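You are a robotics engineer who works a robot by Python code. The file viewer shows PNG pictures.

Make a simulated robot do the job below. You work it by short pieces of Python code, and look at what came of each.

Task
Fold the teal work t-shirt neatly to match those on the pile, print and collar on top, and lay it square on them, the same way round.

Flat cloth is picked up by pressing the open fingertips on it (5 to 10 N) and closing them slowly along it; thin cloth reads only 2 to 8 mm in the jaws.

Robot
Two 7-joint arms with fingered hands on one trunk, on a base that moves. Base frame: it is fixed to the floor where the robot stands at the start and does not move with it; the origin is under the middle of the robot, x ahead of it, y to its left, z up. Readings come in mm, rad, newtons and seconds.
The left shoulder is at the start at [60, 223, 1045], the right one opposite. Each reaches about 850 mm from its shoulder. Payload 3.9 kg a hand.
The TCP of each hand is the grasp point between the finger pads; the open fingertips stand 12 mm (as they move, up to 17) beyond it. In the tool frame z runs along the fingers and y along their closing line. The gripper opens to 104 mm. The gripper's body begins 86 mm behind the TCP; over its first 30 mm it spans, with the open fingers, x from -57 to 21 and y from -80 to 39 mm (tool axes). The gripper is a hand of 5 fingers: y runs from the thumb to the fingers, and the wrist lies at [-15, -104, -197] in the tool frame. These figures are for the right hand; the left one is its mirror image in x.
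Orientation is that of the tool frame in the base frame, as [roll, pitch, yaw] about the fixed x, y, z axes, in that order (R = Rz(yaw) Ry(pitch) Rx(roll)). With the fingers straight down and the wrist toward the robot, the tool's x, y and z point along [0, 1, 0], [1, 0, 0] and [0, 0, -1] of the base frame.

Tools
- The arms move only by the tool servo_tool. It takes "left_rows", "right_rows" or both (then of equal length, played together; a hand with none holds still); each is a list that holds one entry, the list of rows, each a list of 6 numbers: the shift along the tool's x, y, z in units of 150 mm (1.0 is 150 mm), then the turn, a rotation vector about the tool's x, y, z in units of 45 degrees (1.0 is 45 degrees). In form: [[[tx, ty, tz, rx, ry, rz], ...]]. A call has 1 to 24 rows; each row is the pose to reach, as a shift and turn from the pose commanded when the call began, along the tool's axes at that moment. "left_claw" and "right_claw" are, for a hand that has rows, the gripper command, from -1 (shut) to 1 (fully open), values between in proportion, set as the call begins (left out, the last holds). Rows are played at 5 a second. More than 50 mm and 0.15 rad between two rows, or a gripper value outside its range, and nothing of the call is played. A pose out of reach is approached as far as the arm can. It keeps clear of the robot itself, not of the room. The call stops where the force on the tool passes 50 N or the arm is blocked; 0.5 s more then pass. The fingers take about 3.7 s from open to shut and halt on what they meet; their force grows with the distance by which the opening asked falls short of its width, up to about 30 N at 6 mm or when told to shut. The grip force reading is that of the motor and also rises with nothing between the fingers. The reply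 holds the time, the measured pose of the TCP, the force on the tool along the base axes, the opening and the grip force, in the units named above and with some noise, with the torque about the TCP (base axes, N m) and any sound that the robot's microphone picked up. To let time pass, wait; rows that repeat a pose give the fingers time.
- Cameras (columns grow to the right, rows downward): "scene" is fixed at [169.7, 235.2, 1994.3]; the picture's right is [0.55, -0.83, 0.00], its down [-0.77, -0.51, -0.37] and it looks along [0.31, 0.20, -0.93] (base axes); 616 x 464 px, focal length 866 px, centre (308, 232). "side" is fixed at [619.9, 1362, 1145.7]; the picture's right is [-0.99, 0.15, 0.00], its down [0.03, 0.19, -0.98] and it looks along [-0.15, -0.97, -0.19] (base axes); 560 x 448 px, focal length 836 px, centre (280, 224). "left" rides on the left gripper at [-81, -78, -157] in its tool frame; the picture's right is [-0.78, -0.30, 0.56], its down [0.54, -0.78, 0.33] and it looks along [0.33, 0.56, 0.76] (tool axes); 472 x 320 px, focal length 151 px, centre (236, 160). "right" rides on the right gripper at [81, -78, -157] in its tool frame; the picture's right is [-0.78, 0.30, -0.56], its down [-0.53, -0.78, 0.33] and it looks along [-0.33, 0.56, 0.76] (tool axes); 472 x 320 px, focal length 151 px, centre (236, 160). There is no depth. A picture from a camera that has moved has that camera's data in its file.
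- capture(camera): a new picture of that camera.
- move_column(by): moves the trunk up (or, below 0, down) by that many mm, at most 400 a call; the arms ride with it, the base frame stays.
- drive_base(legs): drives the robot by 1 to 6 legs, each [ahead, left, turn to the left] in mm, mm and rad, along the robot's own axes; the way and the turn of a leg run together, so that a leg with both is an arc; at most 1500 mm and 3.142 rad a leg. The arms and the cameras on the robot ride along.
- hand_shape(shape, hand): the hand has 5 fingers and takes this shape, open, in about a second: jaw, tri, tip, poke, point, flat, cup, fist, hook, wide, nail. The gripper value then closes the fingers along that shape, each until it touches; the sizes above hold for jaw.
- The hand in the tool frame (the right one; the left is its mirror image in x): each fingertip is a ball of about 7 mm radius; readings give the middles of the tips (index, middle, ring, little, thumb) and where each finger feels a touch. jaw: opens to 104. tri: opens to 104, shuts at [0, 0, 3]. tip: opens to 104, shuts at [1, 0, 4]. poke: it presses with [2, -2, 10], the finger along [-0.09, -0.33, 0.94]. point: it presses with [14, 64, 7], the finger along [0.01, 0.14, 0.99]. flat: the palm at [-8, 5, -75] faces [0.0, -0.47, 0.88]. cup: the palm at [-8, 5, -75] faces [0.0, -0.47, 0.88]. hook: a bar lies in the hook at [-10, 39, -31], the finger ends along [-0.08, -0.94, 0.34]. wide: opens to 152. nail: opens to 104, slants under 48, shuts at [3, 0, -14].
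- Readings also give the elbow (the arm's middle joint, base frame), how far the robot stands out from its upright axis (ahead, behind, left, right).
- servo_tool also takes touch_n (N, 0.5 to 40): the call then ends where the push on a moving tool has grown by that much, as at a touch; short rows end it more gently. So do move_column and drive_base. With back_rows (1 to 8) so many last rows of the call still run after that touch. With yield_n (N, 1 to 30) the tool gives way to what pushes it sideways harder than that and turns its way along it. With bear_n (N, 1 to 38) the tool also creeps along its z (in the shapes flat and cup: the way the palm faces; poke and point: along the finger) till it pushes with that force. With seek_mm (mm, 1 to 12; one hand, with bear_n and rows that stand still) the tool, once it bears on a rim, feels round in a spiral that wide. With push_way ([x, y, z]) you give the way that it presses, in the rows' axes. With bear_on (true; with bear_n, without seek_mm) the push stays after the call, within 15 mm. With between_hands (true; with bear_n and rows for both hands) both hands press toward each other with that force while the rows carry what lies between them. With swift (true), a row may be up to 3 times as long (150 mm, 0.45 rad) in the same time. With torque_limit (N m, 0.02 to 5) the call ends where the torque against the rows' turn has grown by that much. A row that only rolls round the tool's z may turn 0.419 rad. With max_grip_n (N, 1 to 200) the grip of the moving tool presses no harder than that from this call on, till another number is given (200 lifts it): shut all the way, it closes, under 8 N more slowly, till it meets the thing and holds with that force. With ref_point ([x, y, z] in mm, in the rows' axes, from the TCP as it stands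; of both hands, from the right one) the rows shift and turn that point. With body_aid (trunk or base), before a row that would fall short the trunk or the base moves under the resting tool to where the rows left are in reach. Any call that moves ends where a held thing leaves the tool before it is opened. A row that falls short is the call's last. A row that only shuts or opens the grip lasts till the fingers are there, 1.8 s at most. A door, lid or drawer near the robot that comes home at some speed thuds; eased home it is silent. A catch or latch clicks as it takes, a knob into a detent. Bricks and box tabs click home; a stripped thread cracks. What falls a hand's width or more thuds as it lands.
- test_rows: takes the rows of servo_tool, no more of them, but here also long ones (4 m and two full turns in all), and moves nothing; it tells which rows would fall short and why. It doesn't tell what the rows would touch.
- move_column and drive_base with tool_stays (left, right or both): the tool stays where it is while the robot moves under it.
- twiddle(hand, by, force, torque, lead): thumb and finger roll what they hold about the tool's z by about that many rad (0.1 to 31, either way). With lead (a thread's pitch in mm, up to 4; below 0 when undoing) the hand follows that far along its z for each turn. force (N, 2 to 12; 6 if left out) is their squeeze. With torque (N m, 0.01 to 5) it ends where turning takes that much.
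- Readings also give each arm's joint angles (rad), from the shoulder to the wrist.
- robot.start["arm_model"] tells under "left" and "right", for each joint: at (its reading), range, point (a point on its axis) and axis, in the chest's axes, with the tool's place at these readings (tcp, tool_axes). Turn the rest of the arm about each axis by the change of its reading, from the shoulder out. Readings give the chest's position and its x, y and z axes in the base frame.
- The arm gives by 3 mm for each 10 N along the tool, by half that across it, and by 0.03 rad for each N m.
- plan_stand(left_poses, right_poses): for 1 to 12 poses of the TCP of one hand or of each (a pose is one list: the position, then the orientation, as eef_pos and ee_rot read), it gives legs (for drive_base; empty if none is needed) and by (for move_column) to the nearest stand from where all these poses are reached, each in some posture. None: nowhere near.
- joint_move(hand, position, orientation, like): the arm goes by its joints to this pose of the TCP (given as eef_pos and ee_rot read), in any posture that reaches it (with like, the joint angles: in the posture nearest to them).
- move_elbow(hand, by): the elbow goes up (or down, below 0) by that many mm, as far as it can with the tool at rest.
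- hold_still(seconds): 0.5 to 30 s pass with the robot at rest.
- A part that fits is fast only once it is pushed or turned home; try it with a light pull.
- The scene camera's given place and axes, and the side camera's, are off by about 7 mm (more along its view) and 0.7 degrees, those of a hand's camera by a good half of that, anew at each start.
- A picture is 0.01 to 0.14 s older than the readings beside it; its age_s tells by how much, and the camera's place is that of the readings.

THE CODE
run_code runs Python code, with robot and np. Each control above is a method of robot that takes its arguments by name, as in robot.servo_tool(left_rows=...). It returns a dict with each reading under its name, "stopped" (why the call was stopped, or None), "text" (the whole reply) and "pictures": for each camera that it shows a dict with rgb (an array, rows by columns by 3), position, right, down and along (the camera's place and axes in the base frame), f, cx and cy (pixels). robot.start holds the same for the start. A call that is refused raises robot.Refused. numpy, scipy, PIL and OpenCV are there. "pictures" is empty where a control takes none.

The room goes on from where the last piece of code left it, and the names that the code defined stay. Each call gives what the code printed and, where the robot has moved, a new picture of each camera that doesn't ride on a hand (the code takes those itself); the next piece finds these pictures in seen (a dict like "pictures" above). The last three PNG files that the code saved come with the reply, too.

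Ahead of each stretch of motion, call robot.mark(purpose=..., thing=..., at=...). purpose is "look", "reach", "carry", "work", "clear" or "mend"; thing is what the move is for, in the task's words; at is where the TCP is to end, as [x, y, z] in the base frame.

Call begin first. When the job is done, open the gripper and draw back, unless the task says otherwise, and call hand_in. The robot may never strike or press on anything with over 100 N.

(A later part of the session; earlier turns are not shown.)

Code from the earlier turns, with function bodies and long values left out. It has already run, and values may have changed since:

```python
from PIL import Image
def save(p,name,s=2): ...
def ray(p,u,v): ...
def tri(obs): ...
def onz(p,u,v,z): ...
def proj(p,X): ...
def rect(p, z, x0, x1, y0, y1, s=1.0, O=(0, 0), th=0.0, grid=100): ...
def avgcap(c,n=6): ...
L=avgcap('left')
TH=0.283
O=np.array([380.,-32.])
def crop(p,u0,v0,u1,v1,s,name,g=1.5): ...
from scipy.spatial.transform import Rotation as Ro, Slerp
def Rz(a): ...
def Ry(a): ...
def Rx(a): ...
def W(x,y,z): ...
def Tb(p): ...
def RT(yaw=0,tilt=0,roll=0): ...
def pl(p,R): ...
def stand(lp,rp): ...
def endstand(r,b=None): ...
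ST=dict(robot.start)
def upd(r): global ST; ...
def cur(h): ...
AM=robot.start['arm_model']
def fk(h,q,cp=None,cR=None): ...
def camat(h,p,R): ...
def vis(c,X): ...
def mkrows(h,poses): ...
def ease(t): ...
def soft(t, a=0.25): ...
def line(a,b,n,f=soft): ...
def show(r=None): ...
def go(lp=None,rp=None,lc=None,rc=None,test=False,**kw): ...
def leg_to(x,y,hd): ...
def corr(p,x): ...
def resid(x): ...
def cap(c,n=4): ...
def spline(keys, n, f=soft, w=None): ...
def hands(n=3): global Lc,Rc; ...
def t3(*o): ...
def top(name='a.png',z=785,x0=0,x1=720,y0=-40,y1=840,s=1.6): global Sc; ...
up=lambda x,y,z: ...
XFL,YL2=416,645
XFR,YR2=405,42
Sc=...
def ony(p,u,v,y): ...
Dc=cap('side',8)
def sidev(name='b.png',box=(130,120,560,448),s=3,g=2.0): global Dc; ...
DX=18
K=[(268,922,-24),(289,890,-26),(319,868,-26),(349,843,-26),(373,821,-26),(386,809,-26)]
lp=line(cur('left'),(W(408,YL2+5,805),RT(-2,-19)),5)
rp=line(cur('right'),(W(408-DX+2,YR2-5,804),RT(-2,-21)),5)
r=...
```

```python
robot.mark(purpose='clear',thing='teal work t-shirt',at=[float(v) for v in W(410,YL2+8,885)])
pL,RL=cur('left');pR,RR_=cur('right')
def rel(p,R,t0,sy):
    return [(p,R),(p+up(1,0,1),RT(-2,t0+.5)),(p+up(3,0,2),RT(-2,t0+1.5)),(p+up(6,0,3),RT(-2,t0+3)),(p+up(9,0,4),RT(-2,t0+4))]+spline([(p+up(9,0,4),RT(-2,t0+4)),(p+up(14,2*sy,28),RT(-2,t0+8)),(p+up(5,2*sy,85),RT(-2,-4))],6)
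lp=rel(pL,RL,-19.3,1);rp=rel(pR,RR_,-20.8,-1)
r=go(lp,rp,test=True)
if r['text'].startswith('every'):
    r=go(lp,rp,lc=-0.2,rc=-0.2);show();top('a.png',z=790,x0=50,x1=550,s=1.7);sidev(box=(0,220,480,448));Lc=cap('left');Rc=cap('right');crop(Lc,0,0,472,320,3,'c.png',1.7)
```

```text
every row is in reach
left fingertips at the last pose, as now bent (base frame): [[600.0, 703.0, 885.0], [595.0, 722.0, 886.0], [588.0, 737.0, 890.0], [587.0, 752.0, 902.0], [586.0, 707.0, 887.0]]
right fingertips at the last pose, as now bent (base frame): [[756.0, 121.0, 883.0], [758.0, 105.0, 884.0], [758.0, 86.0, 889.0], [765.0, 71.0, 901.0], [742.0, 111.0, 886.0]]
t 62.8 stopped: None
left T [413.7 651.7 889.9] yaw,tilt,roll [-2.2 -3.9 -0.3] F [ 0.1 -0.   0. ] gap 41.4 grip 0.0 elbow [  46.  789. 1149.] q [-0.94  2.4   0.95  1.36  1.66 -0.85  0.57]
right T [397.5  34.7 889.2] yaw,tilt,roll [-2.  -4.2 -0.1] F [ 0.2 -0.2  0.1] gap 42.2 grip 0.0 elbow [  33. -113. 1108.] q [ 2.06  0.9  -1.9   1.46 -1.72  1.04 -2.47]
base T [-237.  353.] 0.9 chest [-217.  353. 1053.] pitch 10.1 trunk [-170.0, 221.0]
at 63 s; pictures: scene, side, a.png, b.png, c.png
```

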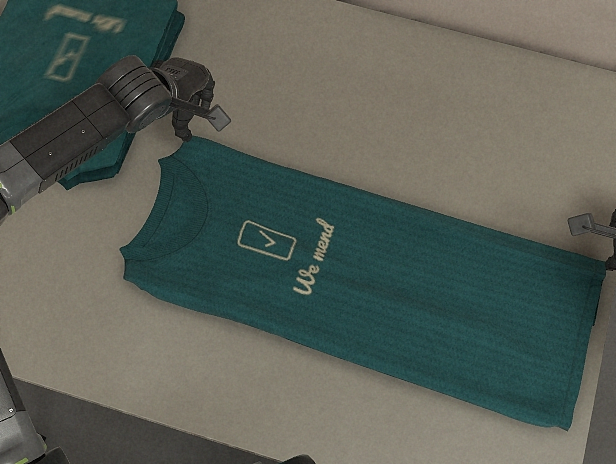

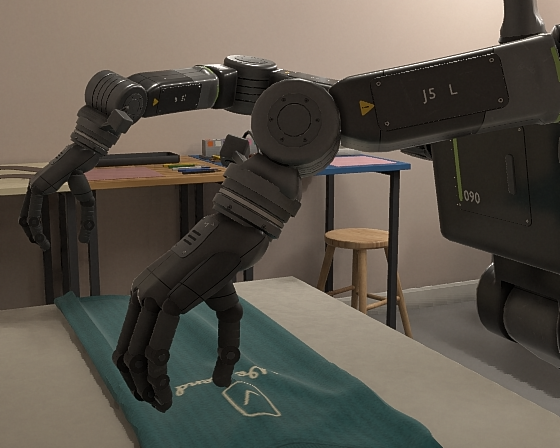

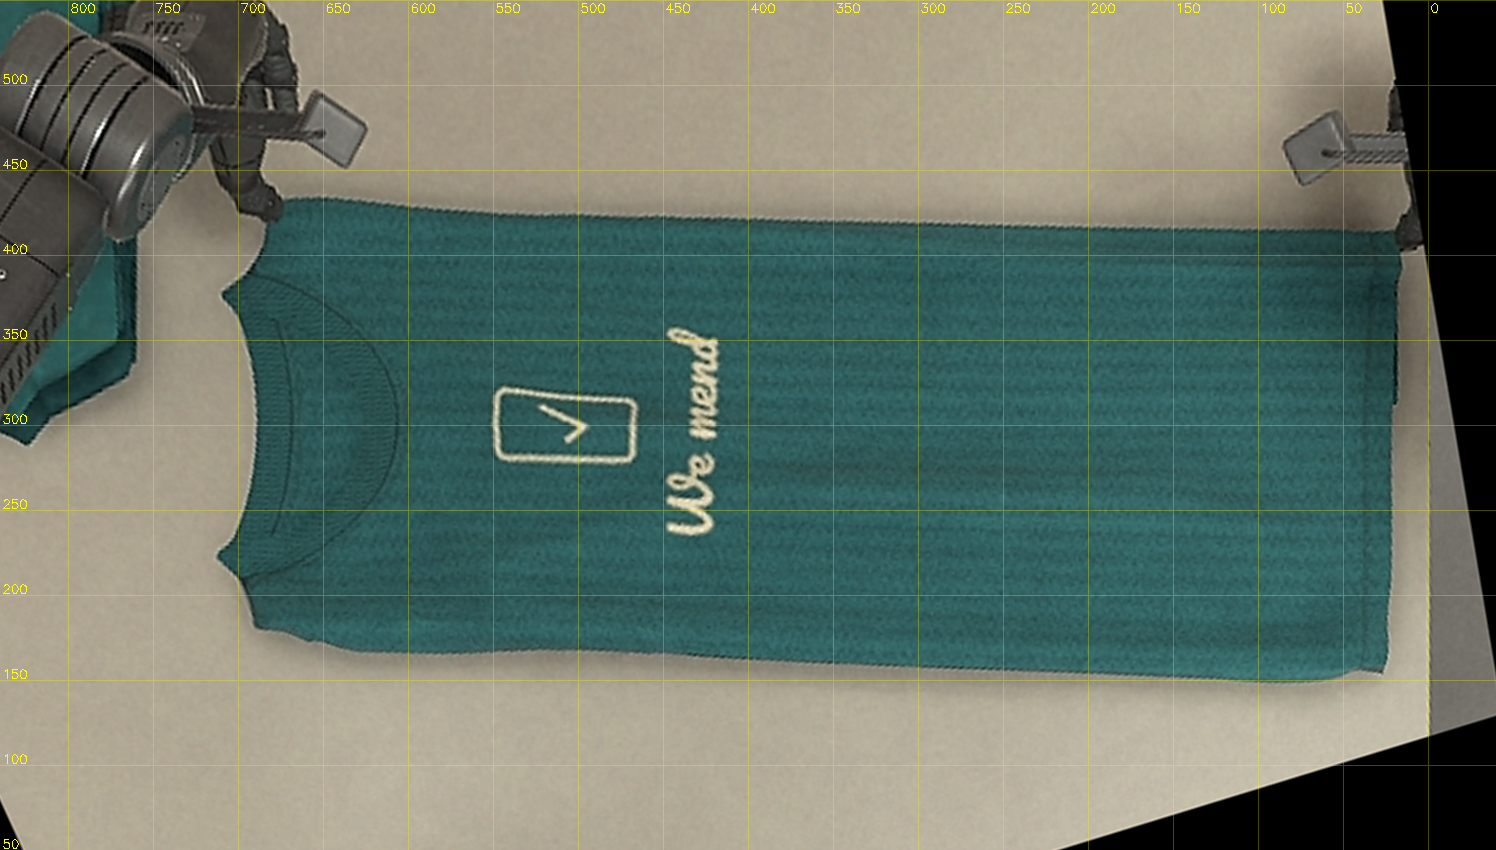

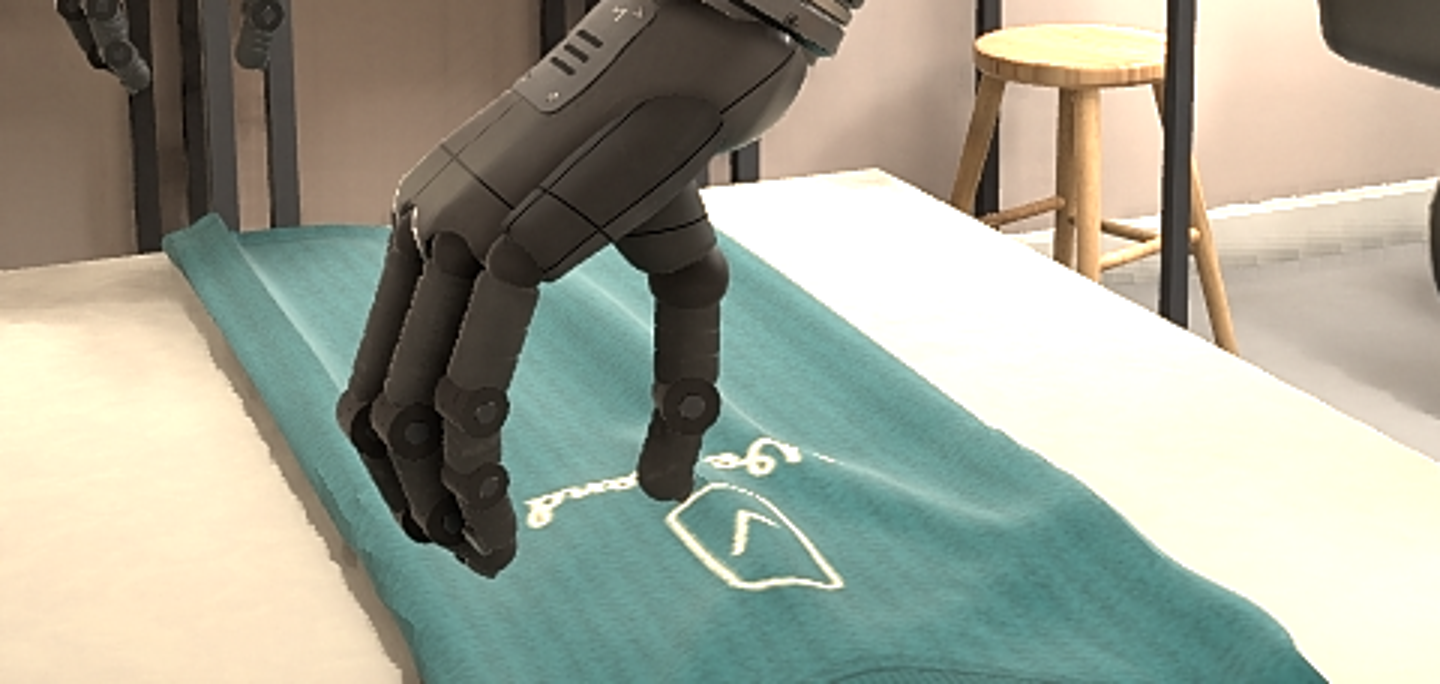

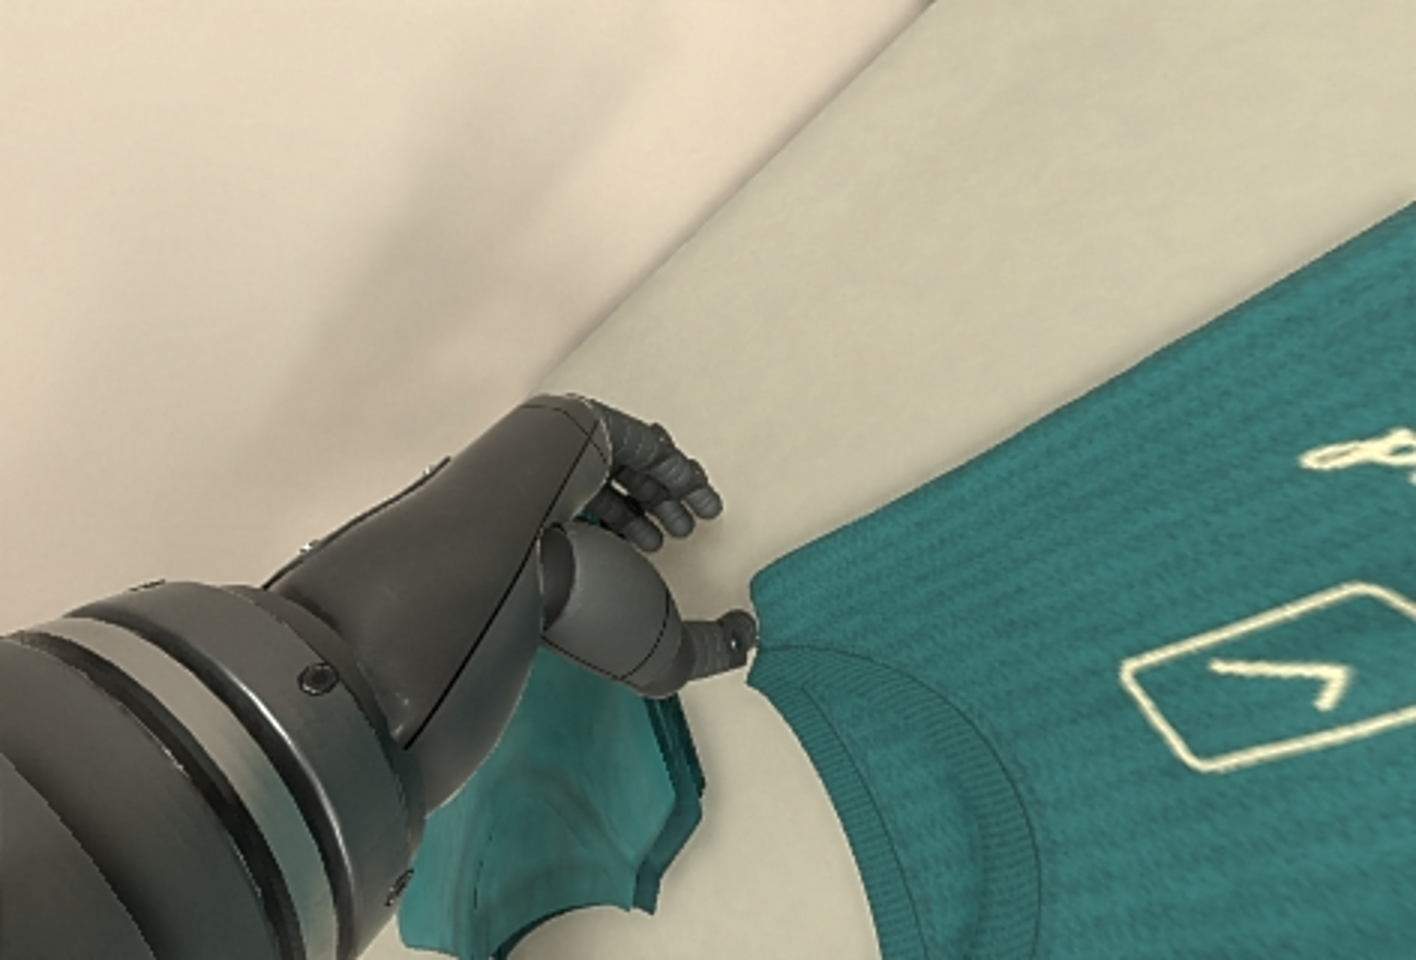

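```python
Sstrip=Sc
# torso and base outline
b=Tb([*ST['robot x, y, heading'][:2],0]);print('axis',b)
for n,(u,v) in dict(waist=(478,300),waistlow=(485,335),chestlow=(442,237),chesttop=(428,90)).items():
    print(n,[ (ony(Dc,u,v,b[1]+dy)-[b[0],b[1],0]).round() for dy in(-110,0,110)])
print('base left side',[onz(L,u/3,v/3,275).round()[:2] for u,v in[(1416,528),(1330,535),(1240,578),(1195,630),(1182,700),(1215,790),(1290,875),(1385,958)]])
LIM={h:np.array(AM[h]['range']) for h in AM}
def rod(a,t):
    K_=np.array([[0,-a[2],a[1]],[a[2],0,-a[0]],[-a[1],a[0],0]]);return np.eye(3)+np.sin(t)*K_+(1-np.cos(t))*K_@K_
AP={h:(np.array(AM[h]['point']),np.array([np.array(a)/np.linalg.norm(a) for a in AM[h]['axis']]),np.array(AM[h]['at']),np.array(AM[h]['tcp']),Ro.from_matrix(np.array(AM[h]['tool_axes']).T).as_matrix()) for h in AM}
def fkc(h,q):
    Pp,Ax,at,tcp,TA=AP[h];Rt=np.eye(3);t=np.zeros(3);pts=np.zeros((7,3));axs=np.zeros((7,3))
    for i in range(7):
        p=Rt@Pp[i]+t;a=Rt@Ax[i];pts[i]=p;axs[i]=a;Ri=rod(a,q[i]-at[i]);Rt=Ri@Rt;t=Ri@(t-p)+p
    return Rt@tcp+t,Rt@TA,pts,axs
def chest(x,y,hd,dz=0):
    Rb=Rz(TH+np.radians(hd));return W(x,y,0)+Rb@np.array([19.,0,1051+dz]),Rb@Ry(np.radians(10.1))
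def ik(h,p,R,ch,q0,it=60,ns=0.15):
    cp,cR=ch;p=cR.T@(p-cp);R=cR.T@R;q=np.array(q0,float);lo,hi=LIM[h].T
    for k in range(it):
        P_,R_,pts,axs=fkc(h,q)
        e=np.r_[(p-P_)/300,Ro.from_matrix(R@R_.T).as_rotvec()]
        J=np.vstack([np.cross(axs,P_-pts).T/300,axs.T])
        Ji=J.T@np.linalg.inv(J@J.T+1e-4*np.eye(6))
        g=np.exp(-(q-lo)/0.2)-np.exp(-(hi-q)/0.2)
        dq=Ji@e+(np.eye(7)-Ji@J)@g*ns*(k<it-8)
        m=np.abs(dq).max()
        q=np.clip(q+dq*min(1,0.25/max(m,1e-9)),lo,hi)
        if k>8 and m<2e-4:break
    P_,R_,pts,axs=fkc(h,q)
    err=np.linalg.norm(p-P_)+300*np.linalg.norm(Ro.from_matrix(R@R_.T).as_rotvec())
    return q,err,min((q-lo).min(),(hi-q).min()),Tb(cR@pts[3]+cp)
rng=np.random.default_rng(0)
def allik(h,p,R,ch,n=24):
    out=[]
    for i in range(n):
        q,err,mg,el=ik(h,p,R,ch,rng.uniform(*LIM[h].T),it=90)
        if err<2:
            key=(q[1]>np.pi/2,q[0]>.6,q[2]>0,q[5]>0,q[4]>0)
            out.append((key,mg,q,el))
    best={}
    for k,mg,q,el in out:
        if k not in best or mg>best[k][0]:best[k]=(mg,q,el)
    return sorted(best.values(),key=lambda t:-t[0])
for title,ch,poses in [('place',chest(-95,670,10),{'left':(W(628,1015,845),RT(0,10)),'right':(W(628,791,845),RT(0,10))}),
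                       ('pick0',chest(-170,520,0),{'left':(W(402,354,800),RT(-92)),'right':(W(178,354,800),RT(-92))}),
                       ('pick-30',chest(-170,520,-30),{'left':(W(402,354,800),RT(-92)),'right':(W(178,354,800),RT(-92))})]:
    for h in poses:
        print(title,h)
        for mg,q,el in allik(h,*poses[h],ch):print('   ',round(mg,2),q.round(2),el.round())
```

```text
axis [-237.22821722  352.77572614    0.        ]
waist [array([  31., -110.,  772.]), array([120.,   0., 812.]), array([209., 110., 853.])]
waistlow [array([  14., -110.,  712.]), array([105.,   0., 758.]), array([195., 110., 805.])]
chestlow [array([ 105., -110.,  881.]), array([186.,   0., 910.]), array([267., 110., 938.])]
chesttop [array([ 139., -110., 1103.]), array([ 216.,    0., 1108.]), array([ 294.,  110., 1112.])]
base left side [array([239., -69.]), array([265.,  -7.]), array([258.,  97.]), array([222., 179.]), array([155., 247.]), array([ 61., 284.]), array([-24., 278.]), array([-95., 257.])]
place left
    0.88 [ 1.57  0.47 -1.25  0.92  1.08 -0.87  0.3 ] [ 193. 1080.  999.]
    0.26 [ 1.85  0.47 -1.93  0.91 -1.6   0.6  -2.74] [ 196. 1079. 1071.]
    0.09 [ 1.95 -0.31  2.19  0.91 -1.35 -0.71 -1.07] [ 246.  869. 1099.]
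    0.09 [ 1.95 -0.31  2.17  0.92  1.81  0.72  2.07] [ 246.  868. 1097.]
place right
    0.43 [ 1.78  0.02 -1.75  0.9   0.93 -1.11  1.28] [ 322.  527. 1053.]
    0.42 [ 1.82  0.02 -1.83  0.9  -2.15  1.08 -1.84] [ 321.  528. 1063.]
pick0 left
    0.25 [ 1.62 -0.15 -1.48  0.7  -1.25  1.1   2.26] [ 207.  672. 1007.]
    0.23 [ 1.54 -0.17 -1.25  0.71  1.65 -1.18 -0.86] [202. 668. 986.]
pick0 right
    0.33 [ 2.17  0.33 -2.17  2.18 -1.37  1.63  0.14] [ 180.  205. 1162.]
    0.02 [ 2.08  0.38 -2.08  2.18  1.73 -1.73 -2.98] [ 185.  190. 1136.]
pick-30 left
    0.91 [ 1.71  0.76 -1.66  1.51  1.81 -0.85 -0.45] [ 314.  739. 1034.]
    0.04 [-1.02  2.53  0.81  1.5  -0.7   0.53  2.38] [ 306.  704. 1133.]
pick-30 right
    0.22 [ 2.09 -0.19 -2.    1.76 -1.45  1.67 -0.23] [  69.  212. 1144.]
    0.11 [ 2.16 -0.22 -2.06  1.75  1.76 -1.59  2.89] [  65.  226. 1163.]
at 63 s; pictures: none, as the robot has not moved
```

```python
def pair(cx,cy,z,yaw,tilt=0,half=112,roll=0,splay=0):
    d=np.array([-np.sin(np.radians(yaw)),np.cos(np.radians(yaw))])*half
    return {'left':(W(cx+d[0],cy+d[1],z),RT(yaw-splay,tilt,-roll)),'right':(W(cx-d[0],cy-d[1],z),RT(yaw+splay,tilt,roll))}
def track(seq,ch,q0):
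    res={};qs={}
    for h in('left','right'):
        q=q0[h];out=[]
        for s in seq:
            q,err,mg,el=ik(h,*s[h],ch,q,it=30);out.append((round(err),round(mg,2),round(q[3],2)))
        res[h]=out;qs[h]=q
    return res,qs
qp={'left':[1.71,.76,-1.66,1.51,1.81,-.85,-.45],'right':[2.09,-.19,-2,1.76,-1.45,1.67,-.23]}
for st in[(-170,480,0),(-170,500,-15),(-170,450,-15),(-170,500,-25),(-170,440,-25),(-200,480,-20),(-140,470,-20)]:
  for dz in(0,100):
    seq=[pair(290,354,z,-92,t,roll=5) for z,t in[(880,0),(800,0),(900,0),(1000,0),(1100,0),(1190,0)]]
    res,qs=track(seq,chest(*st,dz),qp)
    print(st,dz,{h:(max(r[0] for r in res[h]),min(r[1] for r in res[h]),min(r[2] for r in res[h])) for h in res})
qq={'left':[1.57,.47,-1.25,.92,1.08,-.87,.3],'right':[1.82,.02,-1.83,.9,-2.15,1.08,-1.84]}
for st in[(-112,655,5),(-112,655,10),(-112,655,15)]:
  for dz in(0,100):
   for tf in(0,10):
    seq=[pair(x,903,z,0,t,roll=5) for x,z,t in[(635,845,tf),(560,900,tf),(450,1000,tf),(350,1100,tf),(270,1190,tf)]]
    res,qs=track(seq,chest(*st,dz),qq)
    print(st,dz,tf,{h:(max(r[0] for r in res[h]),min(r[1] for r in res[h]),min(r[2] for r in res[h])) for h in res})
```

```text
(-170, 480, 0) 0 {'left': (67, np.float64(0.0), np.float64(0.03)), 'right': (73, np.float64(0.0), np.float64(1.56))}
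(-170, 480, 0) 100 {'left': (20, np.float64(0.0), np.float64(0.03)), 'right': (0, np.float64(0.04), np.float64(1.85))}
(-170, 500, -15) 0 {'left': (21, np.float64(0.25), np.float64(0.28)), 'right': (19, np.float64(0.0), np.float64(1.4))}
(-170, 500, -15) 100 {'left': (0, np.float64(0.48), np.float64(0.74)), 'right': (0, np.float64(0.11), np.float64(1.69))}
(-170, 450, -15) 0 {'left': (0, np.float64(0.16), np.float64(0.19)), 'right': (32, np.float64(0.0), np.float64(1.28))}
(-170, 450, -15) 100 {'left': (0, np.float64(0.48), np.float64(0.91)), 'right': (0, np.float64(0.09), np.float64(1.58))}
(-170, 500, -25) 0 {'left': (0, np.float64(0.3), np.float64(0.58)), 'right': (3, np.float64(0.0), np.float64(1.26))}
(-170, 500, -25) 100 {'left': (0, np.float64(0.53), np.float64(1.05)), 'right': (0, np.float64(0.13), np.float64(1.56))}
(-170, 440, -25) 0 {'left': (0, np.float64(0.3), np.float64(0.8)), 'right': (23, np.float64(0.0), np.float64(1.1))}
(-170, 440, -25) 100 {'left': (0, np.float64(0.5), np.float64(1.18)), 'right': (0, np.float64(0.08), np.float64(1.43))}
(-200, 480, -20) 0 {'left': (21, np.float64(0.22), np.float64(0.28)), 'right': (5, np.float64(0.0), np.float64(1.16))}
(-200, 480, -20) 100 {'left': (0, np.float64(0.45), np.float64(0.75)), 'right': (0, np.float64(0.12), np.float64(1.48))}
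(-140, 470, -20) 0 {'left': (0, np.float64(0.34), np.float64(0.78)), 'right': (33, np.float64(0.0), np.float64(1.37))}
(-140, 470, -20) 100 {'left': (0, np.float64(0.55), np.float64(1.17)), 'right': (0, np.float64(0.09), np.float64(1.66))}
(-112, 655, 5) 0 0 {'left': (0, np.float64(0.18), np.float64(0.37)), 'right': (1035, np.float64(0.0), np.float64(0.03))}
(-112, 655, 5) 0 10 {'left': (0, np.float64(0.25), np.float64(0.8)), 'right': (0, np.float64(0.15), np.float64(0.43))}
(-112, 655, 5) 100 0 {'left': (1678, np.float64(0.0), np.float64(0.03)), 'right': (1206, np.float64(0.0), np.float64(0.03))}
(-112, 655, 5) 100 10 {'left': (0, np.float64(0.4), np.float64(0.66)), 'right': (1408, np.float64(0.0), np.float64(0.03))}
(-112, 655, 10) 0 0 {'left': (1591, np.float64(0.0), np.float64(0.03)), 'right': (0, np.float64(0.13), np.float64(0.16))}
(-112, 655, 10) 0 10 {'left': (0, np.float64(0.31), np.float64(0.59)), 'right': (0, np.float64(0.28), np.float64(0.72))}
(-112, 655, 10) 100 0 {'left': (1680, np.float64(0.0), np.float64(0.03)), 'right': (1234, np.float64(0.0), np.float64(0.03))}
(-112, 655, 10) 100 10 {'left': (0, np.float64(0.33), np.float64(0.36)), 'right': (0, np.float64(0.3), np.float64(0.57))}
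(-112, 655, 15) 0 0 {'left': (1589, np.float64(0.0), np.float64(0.03)), 'right': (0, np.float64(0.26), np.float64(0.64))}
(-112, 655, 15) 0 10 {'left': (1632, np.float64(0.0), np.float64(0.03)), 'right': (0, np.float64(0.26), np.float64(0.91))}
(-112, 655, 15) 100 0 {'left': (1681, np.float64(0.0), np.float64(0.03)), 'right': (0, np.float64(0.36), np.float64(0.51))}
(-112, 655, 15) 100 10 {'left': (1736, np.float64(0.0), np.float64(0.03)), 'right': (0, np.float64(0.34), np.float64(0.8))}
at 63 s; pictures: none, as the robot has not moved
```

```python
PK=pair(290.5,354,800,-91.5,half=108,roll=4)
robot.mark(purpose='reach',thing='teal work t-shirt, middle of the strip',at=[float(v) for v in PK['left'][0]])
r=upd(robot.move_column(by=100));show()
r=upd(robot.drive_base(legs=[leg_to(-170,490,-22)]));show()
top('a.png',z=790,x0=50,x1=550,s=1.7)
```

```text
t 64.6 stopped: None
left T [414.2 651.6 988.4] yaw,tilt,roll [-2.1 -3.6 -0.1] F [0. 0. 0.] gap 41.4 grip 0.1 elbow [  37.  756. 1260.] q [-1.07  2.53  0.84  1.18  1.85 -0.77  0.44]
right T [397.3  34.2 987.6] yaw,tilt,roll [-2.  -4.4 -0.1] F [ 0.1 -0.   0.4] gap 42.2 grip 0.0 elbow [  27.  -94. 1163.] q [ 1.66  0.83 -1.49  1.28 -1.87  1.18 -2.6 ]
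base T [-237.  353.] 0.9 chest [-251.  353. 1155.] pitch 3.3 trunk [-270.0, 121.0]
t 66.9 stopped: None
left T [545.9 507.8 990.1] yaw,tilt,roll [-25.2  -3.6  -0.1] F [-0.1  0.  -0.3] gap 41.4 grip 0.2 elbow [ 239.  751. 1261.] q [-1.07  2.53  0.84  1.18  1.85 -0.77  0.44]
right T [289.1 -53.6 988.9] yaw,tilt,roll [-25.1  -4.3  -0.2] F [-0.2 -0.   0.1] gap 42.2 grip 0.1 elbow [-101.  -27. 1163.] q [ 1.66  0.83 -1.49  1.28 -1.87  1.18 -2.6 ]
base T [-173.  489.] -22.4 chest [-183.  493. 1155.] pitch 3.2 trunk [-270.0, 121.0]
at 67 s; pictures: scene, side, a.png
```

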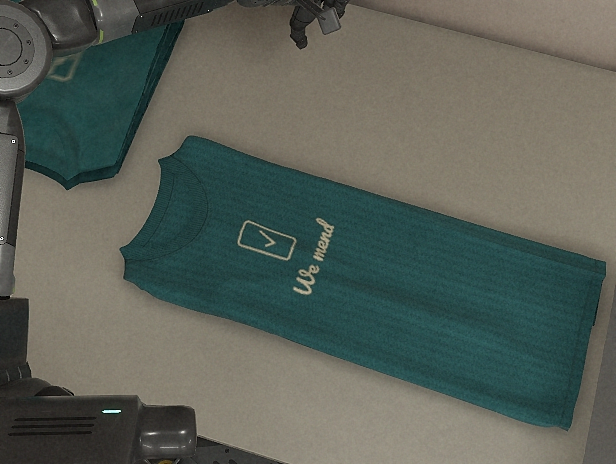

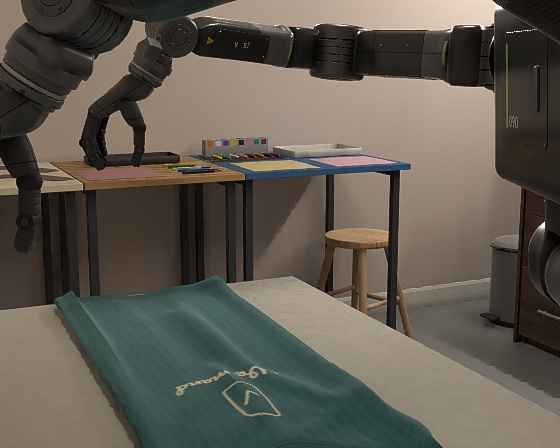

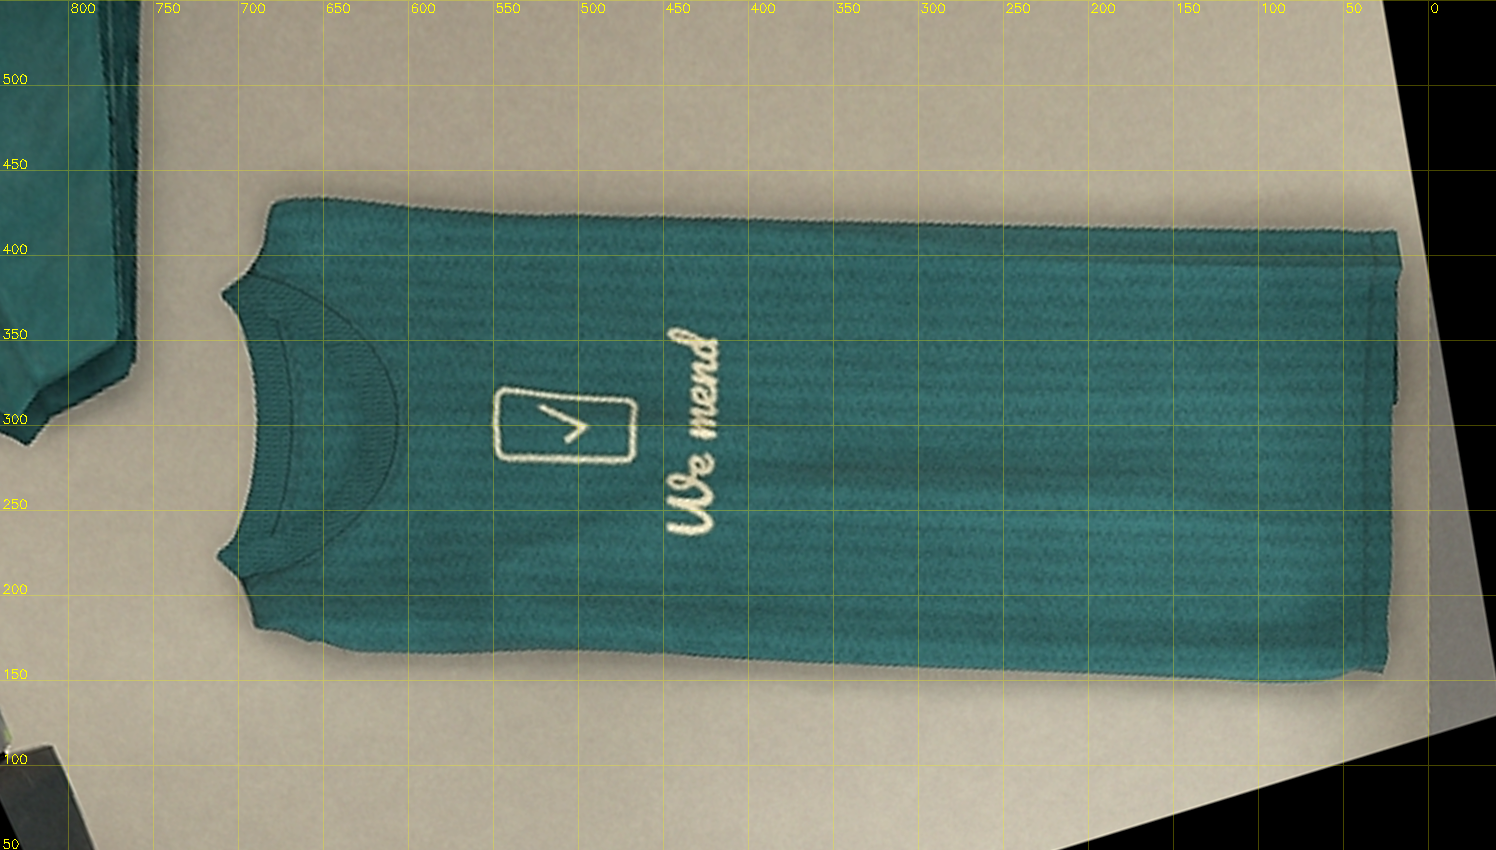

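```python
def chest(x,y,hd,dz=0):
    Rb=Rz(TH+np.radians(hd));f=dz/100
    return W(x,y,0)+Rb@np.array([19-31*f,0,1051+104*f]),Rb@Ry(np.radians(10.1-6.9*f))
def chnow(): return np.array(ST['chest position']),np.array(ST['chest axes']).T
def summ(res): return {h:(max(r[0] for r in res[h]),float(min(r[1] for r in res[h])),float(min(r[2] for r in res[h]))) for h in res}
seq=[pair(290.5,354,z,-91.5,0,108,4) for z in(930,860,800,900,1000,1100,1160,1195)]
res,qs=track(seq,chnow(),qp);print(summ(res));print(res);print(qs)
for st in[(-70,655,6),(-70,655,10),(-85,660,8),(-100,665,8)]:
  for dz in(0,50,100):
   for tf in(0,8,14):
    seq=[pair(x,903,z,0,t,110,4) for x,z,t in[(630,845,tf),(560,900,tf),(450,1000,tf),(350,1100,tf),(270,1190,tf)]]
    res,qs=track(seq,chest(*st,dz),qq);s=summ(res)
    if max(s['left'][0],s['right'][0])<3:print(st,dz,tf,s)
for tf in (0,8,14):
    P_=pair(630,903,845,0,tf,110,4);r=stand([P_['left']],[P_['right']]);print(tf,endstand(r,ST['robot x, y, heading']))
```

```text
{'left': (0, 0.5, 0.84), 'right': (0, 0.18, 1.47)}
{'left': [(0, np.float64(0.87), np.float64(1.2)), (0, np.float64(0.9), np.float64(1.15)), (0, np.float64(0.86), np.float64(1.05)), (0, np.float64(0.93), np.float64(1.18)), (0, np.float64(0.86), np.float64(1.19)), (0, np.float64(0.68), np.float64(1.08)), (0, np.float64(0.57), np.float64(0.95)), (0, np.float64(0.5), np.float64(0.84))], 'right': [(0, np.float64(0.26), np.float64(1.75)), (0, np.float64(0.25), np.float64(1.71)), (0, np.float64(0.25), np.float64(1.63)), (0, np.float64(0.27), np.float64(1.74)), (0, np.float64(0.29), np.float64(1.74)), (0, np.float64(0.28), np.float64(1.65)), (0, np.float64(0.22), np.float64(1.55)), (0, np.float64(0.18), np.float64(1.47))]}
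{'left': array([ 1.97974979,  0.36086194, -1.42091401,  0.83835451,  2.08505538, -1.50420767, -0.58212951]), 'right': array([ 2.66670143, -0.09445556, -1.98160987,  1.46731476, -0.93193247,  1.83092436, -0.72565171])}
(-70, 655, 6) 0 0 {'left': (0, 0.13, 0.91), 'right': (0, 0.25, 0.65)}
(-70, 655, 6) 0 8 {'left': (0, 0.18, 1.09), 'right': (0, 0.25, 0.87)}
(-70, 655, 6) 0 14 {'left': (0, 0.23, 1.2), 'right': (0, 0.23, 0.99)}
(-70, 655, 6) 50 0 {'left': (0, 0.21, 0.74), 'right': (0, 0.13, 0.38)}
(-70, 655, 6) 50 8 {'left': (0, 0.28, 0.95), 'right': (0, 0.26, 0.7)}
(-70, 655, 6) 50 14 {'left': (0, 0.36, 1.06), 'right': (0, 0.29, 0.83)}
(-70, 655, 6) 100 8 {'left': (0, 0.38, 0.73), 'right': (0, 0.1, 0.32)}
(-70, 655, 6) 100 14 {'left': (0, 0.3, 0.86), 'right': (0, 0.19, 0.56)}
(-70, 655, 10) 0 0 {'left': (0, 0.19, 0.78), 'right': (0, 0.25, 0.82)}
(-70, 655, 10) 0 8 {'left': (0, 0.24, 0.99), 'right': (0, 0.23, 1.0)}
(-70, 655, 10) 0 14 {'left': (0, 0.29, 1.11), 'right': (0, 0.22, 1.1)}
(-70, 655, 10) 50 0 {'left': (0, 0.27, 0.56), 'right': (0, 0.32, 0.64)}
(-70, 655, 10) 50 8 {'left': (0, 0.34, 0.83), 'right': (0, 0.33, 0.85)}
(-70, 655, 10) 50 14 {'left': (0, 0.41, 0.95), 'right': (0, 0.32, 0.96)}
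(-70, 655, 10) 100 8 {'left': (0, 0.42, 0.55), 'right': (0, 0.29, 0.6)}
(-70, 655, 10) 100 14 {'left': (0, 0.34, 0.72), 'right': (0, 0.33, 0.74)}
(-85, 660, 8) 0 0 {'left': (0, 0.18, 0.72), 'right': (0, 0.26, 0.62)}
(-85, 660, 8) 0 8 {'left': (0, 0.23, 0.95), 'right': (0, 0.26, 0.85)}
(-85, 660, 8) 0 14 {'left': (0, 0.28, 1.07), 'right': (0, 0.24, 0.97)}
(-85, 660, 8) 50 0 {'left': (0, 0.26, 0.47), 'right': (0, 0.15, 0.31)}
(-85, 660, 8) 50 8 {'left': (0, 0.33, 0.77), 'right': (0, 0.3, 0.67)}
(-85, 660, 8) 50 14 {'left': (0, 0.4, 0.91), 'right': (0, 0.34, 0.81)}
(-85, 660, 8) 100 8 {'left': (0, 0.42, 0.46), 'right': (0, 0.1, 0.21)}
(-85, 660, 8) 100 14 {'left': (0, 0.35, 0.66), 'right': (0, 0.22, 0.52)}
(-100, 665, 8) 0 0 {'left': (0, 0.2, 0.55), 'right': (0, 0.23, 0.47)}
(-100, 665, 8) 0 8 {'left': (0, 0.25, 0.83), 'right': (0, 0.27, 0.76)}
(-100, 665, 8) 0 14 {'left': (0, 0.3, 0.97), 'right': (0, 0.26, 0.89)}
(-100, 665, 8) 50 8 {'left': (0, 0.35, 0.63), 'right': (0, 0.25, 0.54)}
(-100, 665, 8) 50 14 {'left': (0, 0.42, 0.79), 'right': (0, 0.31, 0.71)}
(-100, 665, 8) 100 14 {'left': (0, 0.37, 0.47), 'right': (0, 0.15, 0.3)}
0 (-18, 668, 8, 0.0)
8 (-18, 668, 8, 0.0)
14 (-18, 668, 8, 0.0)
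at 67 s; pictures: scene, side
```

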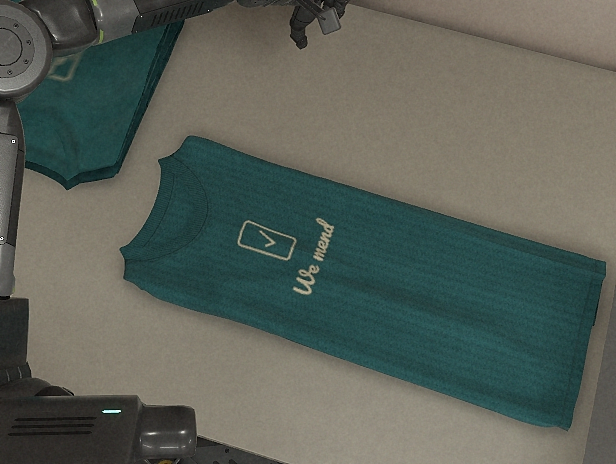

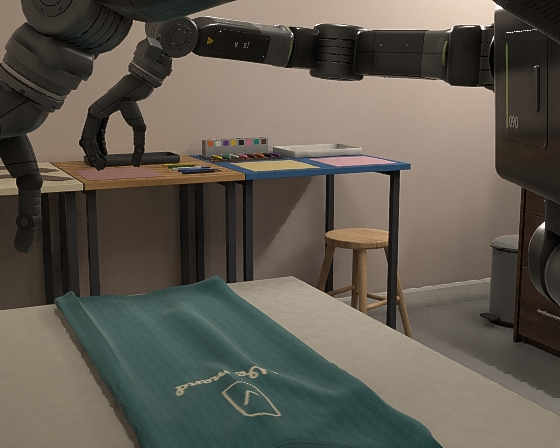

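```python
pre=pair(290.5,354,935,-91.5,0,108,4)
q,err,mg,el=ik('left',*pre['left'],chnow(),qp['left'],it=120);print(q.round(2),err,mg,el)
robot.mark(purpose='reach',thing='teal work t-shirt, middle of the strip',at=[float(v) for v in PK['left'][0]])
try:
    r=upd(robot.joint_move(hand='left',position=pl(*pre['left'])[:3],orientation=pl(*pre['left'])[3:],like=[float(v) for v in q]));show()
except robot.Refused as e: print('refused',e)
```

```text
[ 1.56  0.53 -1.52  1.2   1.94 -1.05 -0.63] 2.2132786679824927e-07 0.925630337175342 [ 264.02343277  708.38896154 1135.36247131]
t 72.7 stopped: None
left T [398.3 350.6 935.4] yaw,tilt,roll [-91.6   0.2  -3.8] F [ 0.   0.1 -0.3] gap 41.4 grip 0.1 elbow [ 263.  711. 1124.] q [ 1.52  0.53 -1.44  1.21  1.87 -1.09 -0.61]
right T [289.1 -54.  989. ] yaw,tilt,roll [-25.1  -4.3  -0.1] F [-0.1  0.3 -0.1] gap 42.2 grip 0.1 elbow [-102.  -28. 1163.] q [ 1.66  0.83 -1.49  1.28 -1.87  1.18 -2.6 ]
base T [-173.  489.] -22.4 chest [-183.  493. 1155.] pitch 3.3 trunk [-270.0, 121.0]
at 73 s; pictures: scene, side
```

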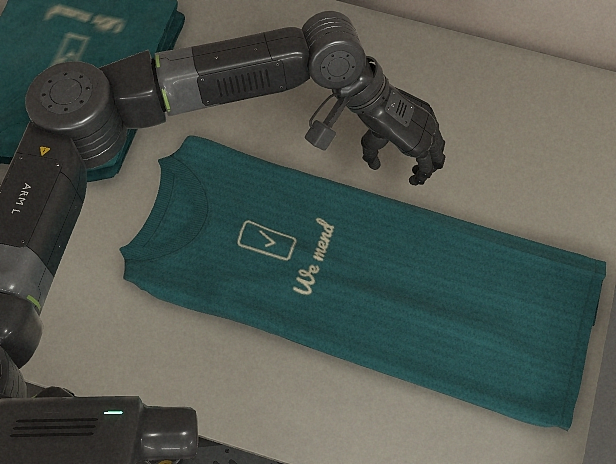

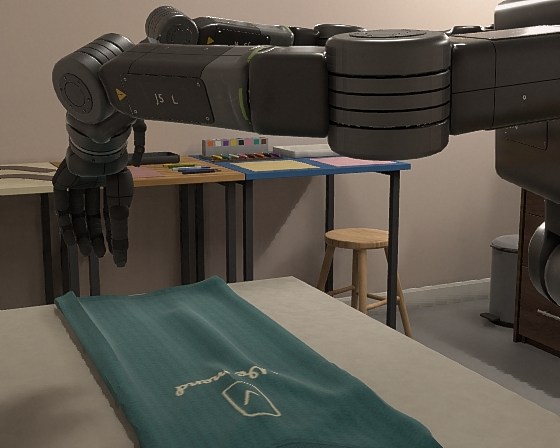

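```python
def frombase(F,poses):
    # poses as they would be from stand F, expressed at the present stand
    b=np.array(ST['robot x, y, heading'],float);Rb=Rz(b[2]);pb=np.array([b[0],b[1],0])
    RF_=Rz(TH+np.radians(F[2]));pF=W(F[0],F[1],0);M=Rb@RF_.T
    return {h:(M@(p-pF)+pb,M@R) for h,(p,R) in poses.items()}
F=(-45,655,10)
hov=pair(290.5,354,812,-91.5,0,108,4)
lp=spline([cur('left'),(W(398.5,351.2,880),hov['left'][1]),hov['left']],15,f=lambda t:soft(max(0,(t-.35)/.65)))
rp=spline([cur('right'),(W(215,200,950),RT(-68,0,3)),(W(183,345,880),RT(-89,0,4)),hov['right']],15,f=lambda t:soft(t,.2))
seq=[pair(290.5,354,z,-91.5,0,110,4) for z in(797,950,1100,1185)]+[frombase(F,pair(x,903,z,0,t,110,4)) for x,z,t in[(270,1195,10),(300,1150,10),(400,1050,8),(520,940,6),(632,845,4),(660,850,12)]]
r=go(lp[2::3]+[s['left'] for s in seq],rp[2::3]+[s['right'] for s in seq],test=True)
r2=go(lp,rp,test=True)
```

```text
every row is in reach
left fingertips at the last pose, as now bent (base frame): [[878.0, 524.0, 851.0], [883.0, 540.0, 850.0], [887.0, 556.0, 853.0], [892.0, 572.0, 864.0], [826.0, 545.0, 840.0]]
right fingertips at the last pose, as now bent (base frame): [[821.0, 324.0, 852.0], [817.0, 307.0, 851.0], [812.0, 292.0, 854.0], [807.0, 277.0, 864.0], [766.0, 333.0, 840.0]]
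every row is in reach
left fingertips at the last pose, as now bent (base frame): [[665.0, 389.0, 808.0], [681.0, 393.0, 807.0], [697.0, 397.0, 810.0], [714.0, 399.0, 820.0], [656.0, 445.0, 809.0]]
right fingertips at the last pose, as now bent (base frame): [[469.0, 337.0, 808.0], [452.0, 332.0, 806.0], [437.0, 327.0, 809.0], [422.0, 322.0, 820.0], [449.0, 390.0, 808.0]]
at 73 s; pictures: scene, side
```

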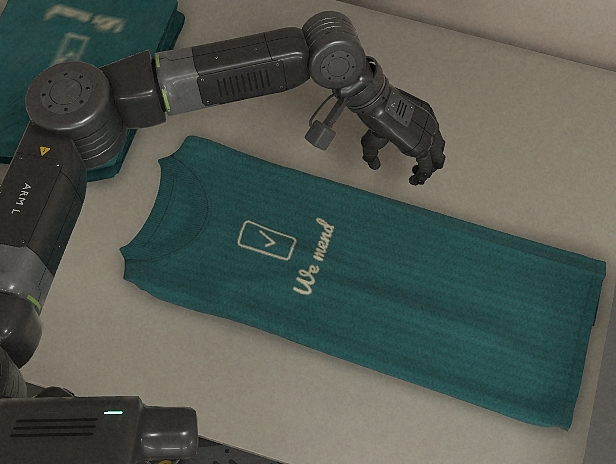

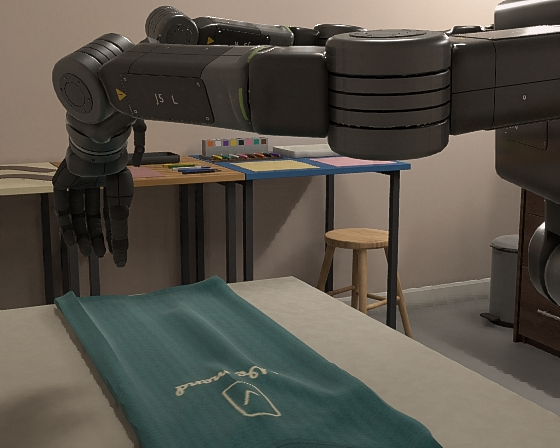

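```python
r=go(lp,rp,lc=0.35,rc=0.35);show();print(ST['left_fingertips'],ST['right_fingertips']);hands()
Image.fromarray(np.hstack([rect(Lc,790,100,480,170,550,s=2,O=O,th=TH,grid=50),rect(Rc,790,100,480,170,550,s=2,O=O,th=TH,grid=50)])).save('c.png')
```

```text
t 76.8 stopped: None
left T [398.  352.5 811.5] yaw,tilt,roll [-91.5  -0.2  -4.2] F [-0.   0.2 -0.1] gap 69.4 grip 0.1 elbow [ 251.  696. 1062.] q [ 1.31  0.47 -1.45  1.08  1.82 -0.95 -0.76]
right T [182.8 357.4 811.6] yaw,tilt,roll [-91.7  -0.1   4. ] F [-0.1 -0.3  0. ] gap 68.8 grip 0.1 elbow [  71.  178. 1077.] q [ 1.4  -0.03 -1.82  1.66 -2.01  1.98 -0.19]
base T [-173.  489.] -22.4 chest [-183.  495. 1155.] pitch 3.2 trunk [-270.0, 121.0]
[[-6.2, 42.3, 4.5], [11.5, 42.4, 3.1], [27.2, 42.0, 0.1], [42.4, 41.9, -13.0], [0.2, -42.9, 3.4]] [[6.1, 42.2, 3.6], [-10.6, 42.1, 4.5], [-27.4, 43.1, 0.0], [-43.8, 44.2, -13.3], [-0.1, -42.7, 2.7]]
at 77 s; pictures: scene, side, l.png, r.png, c.png
```

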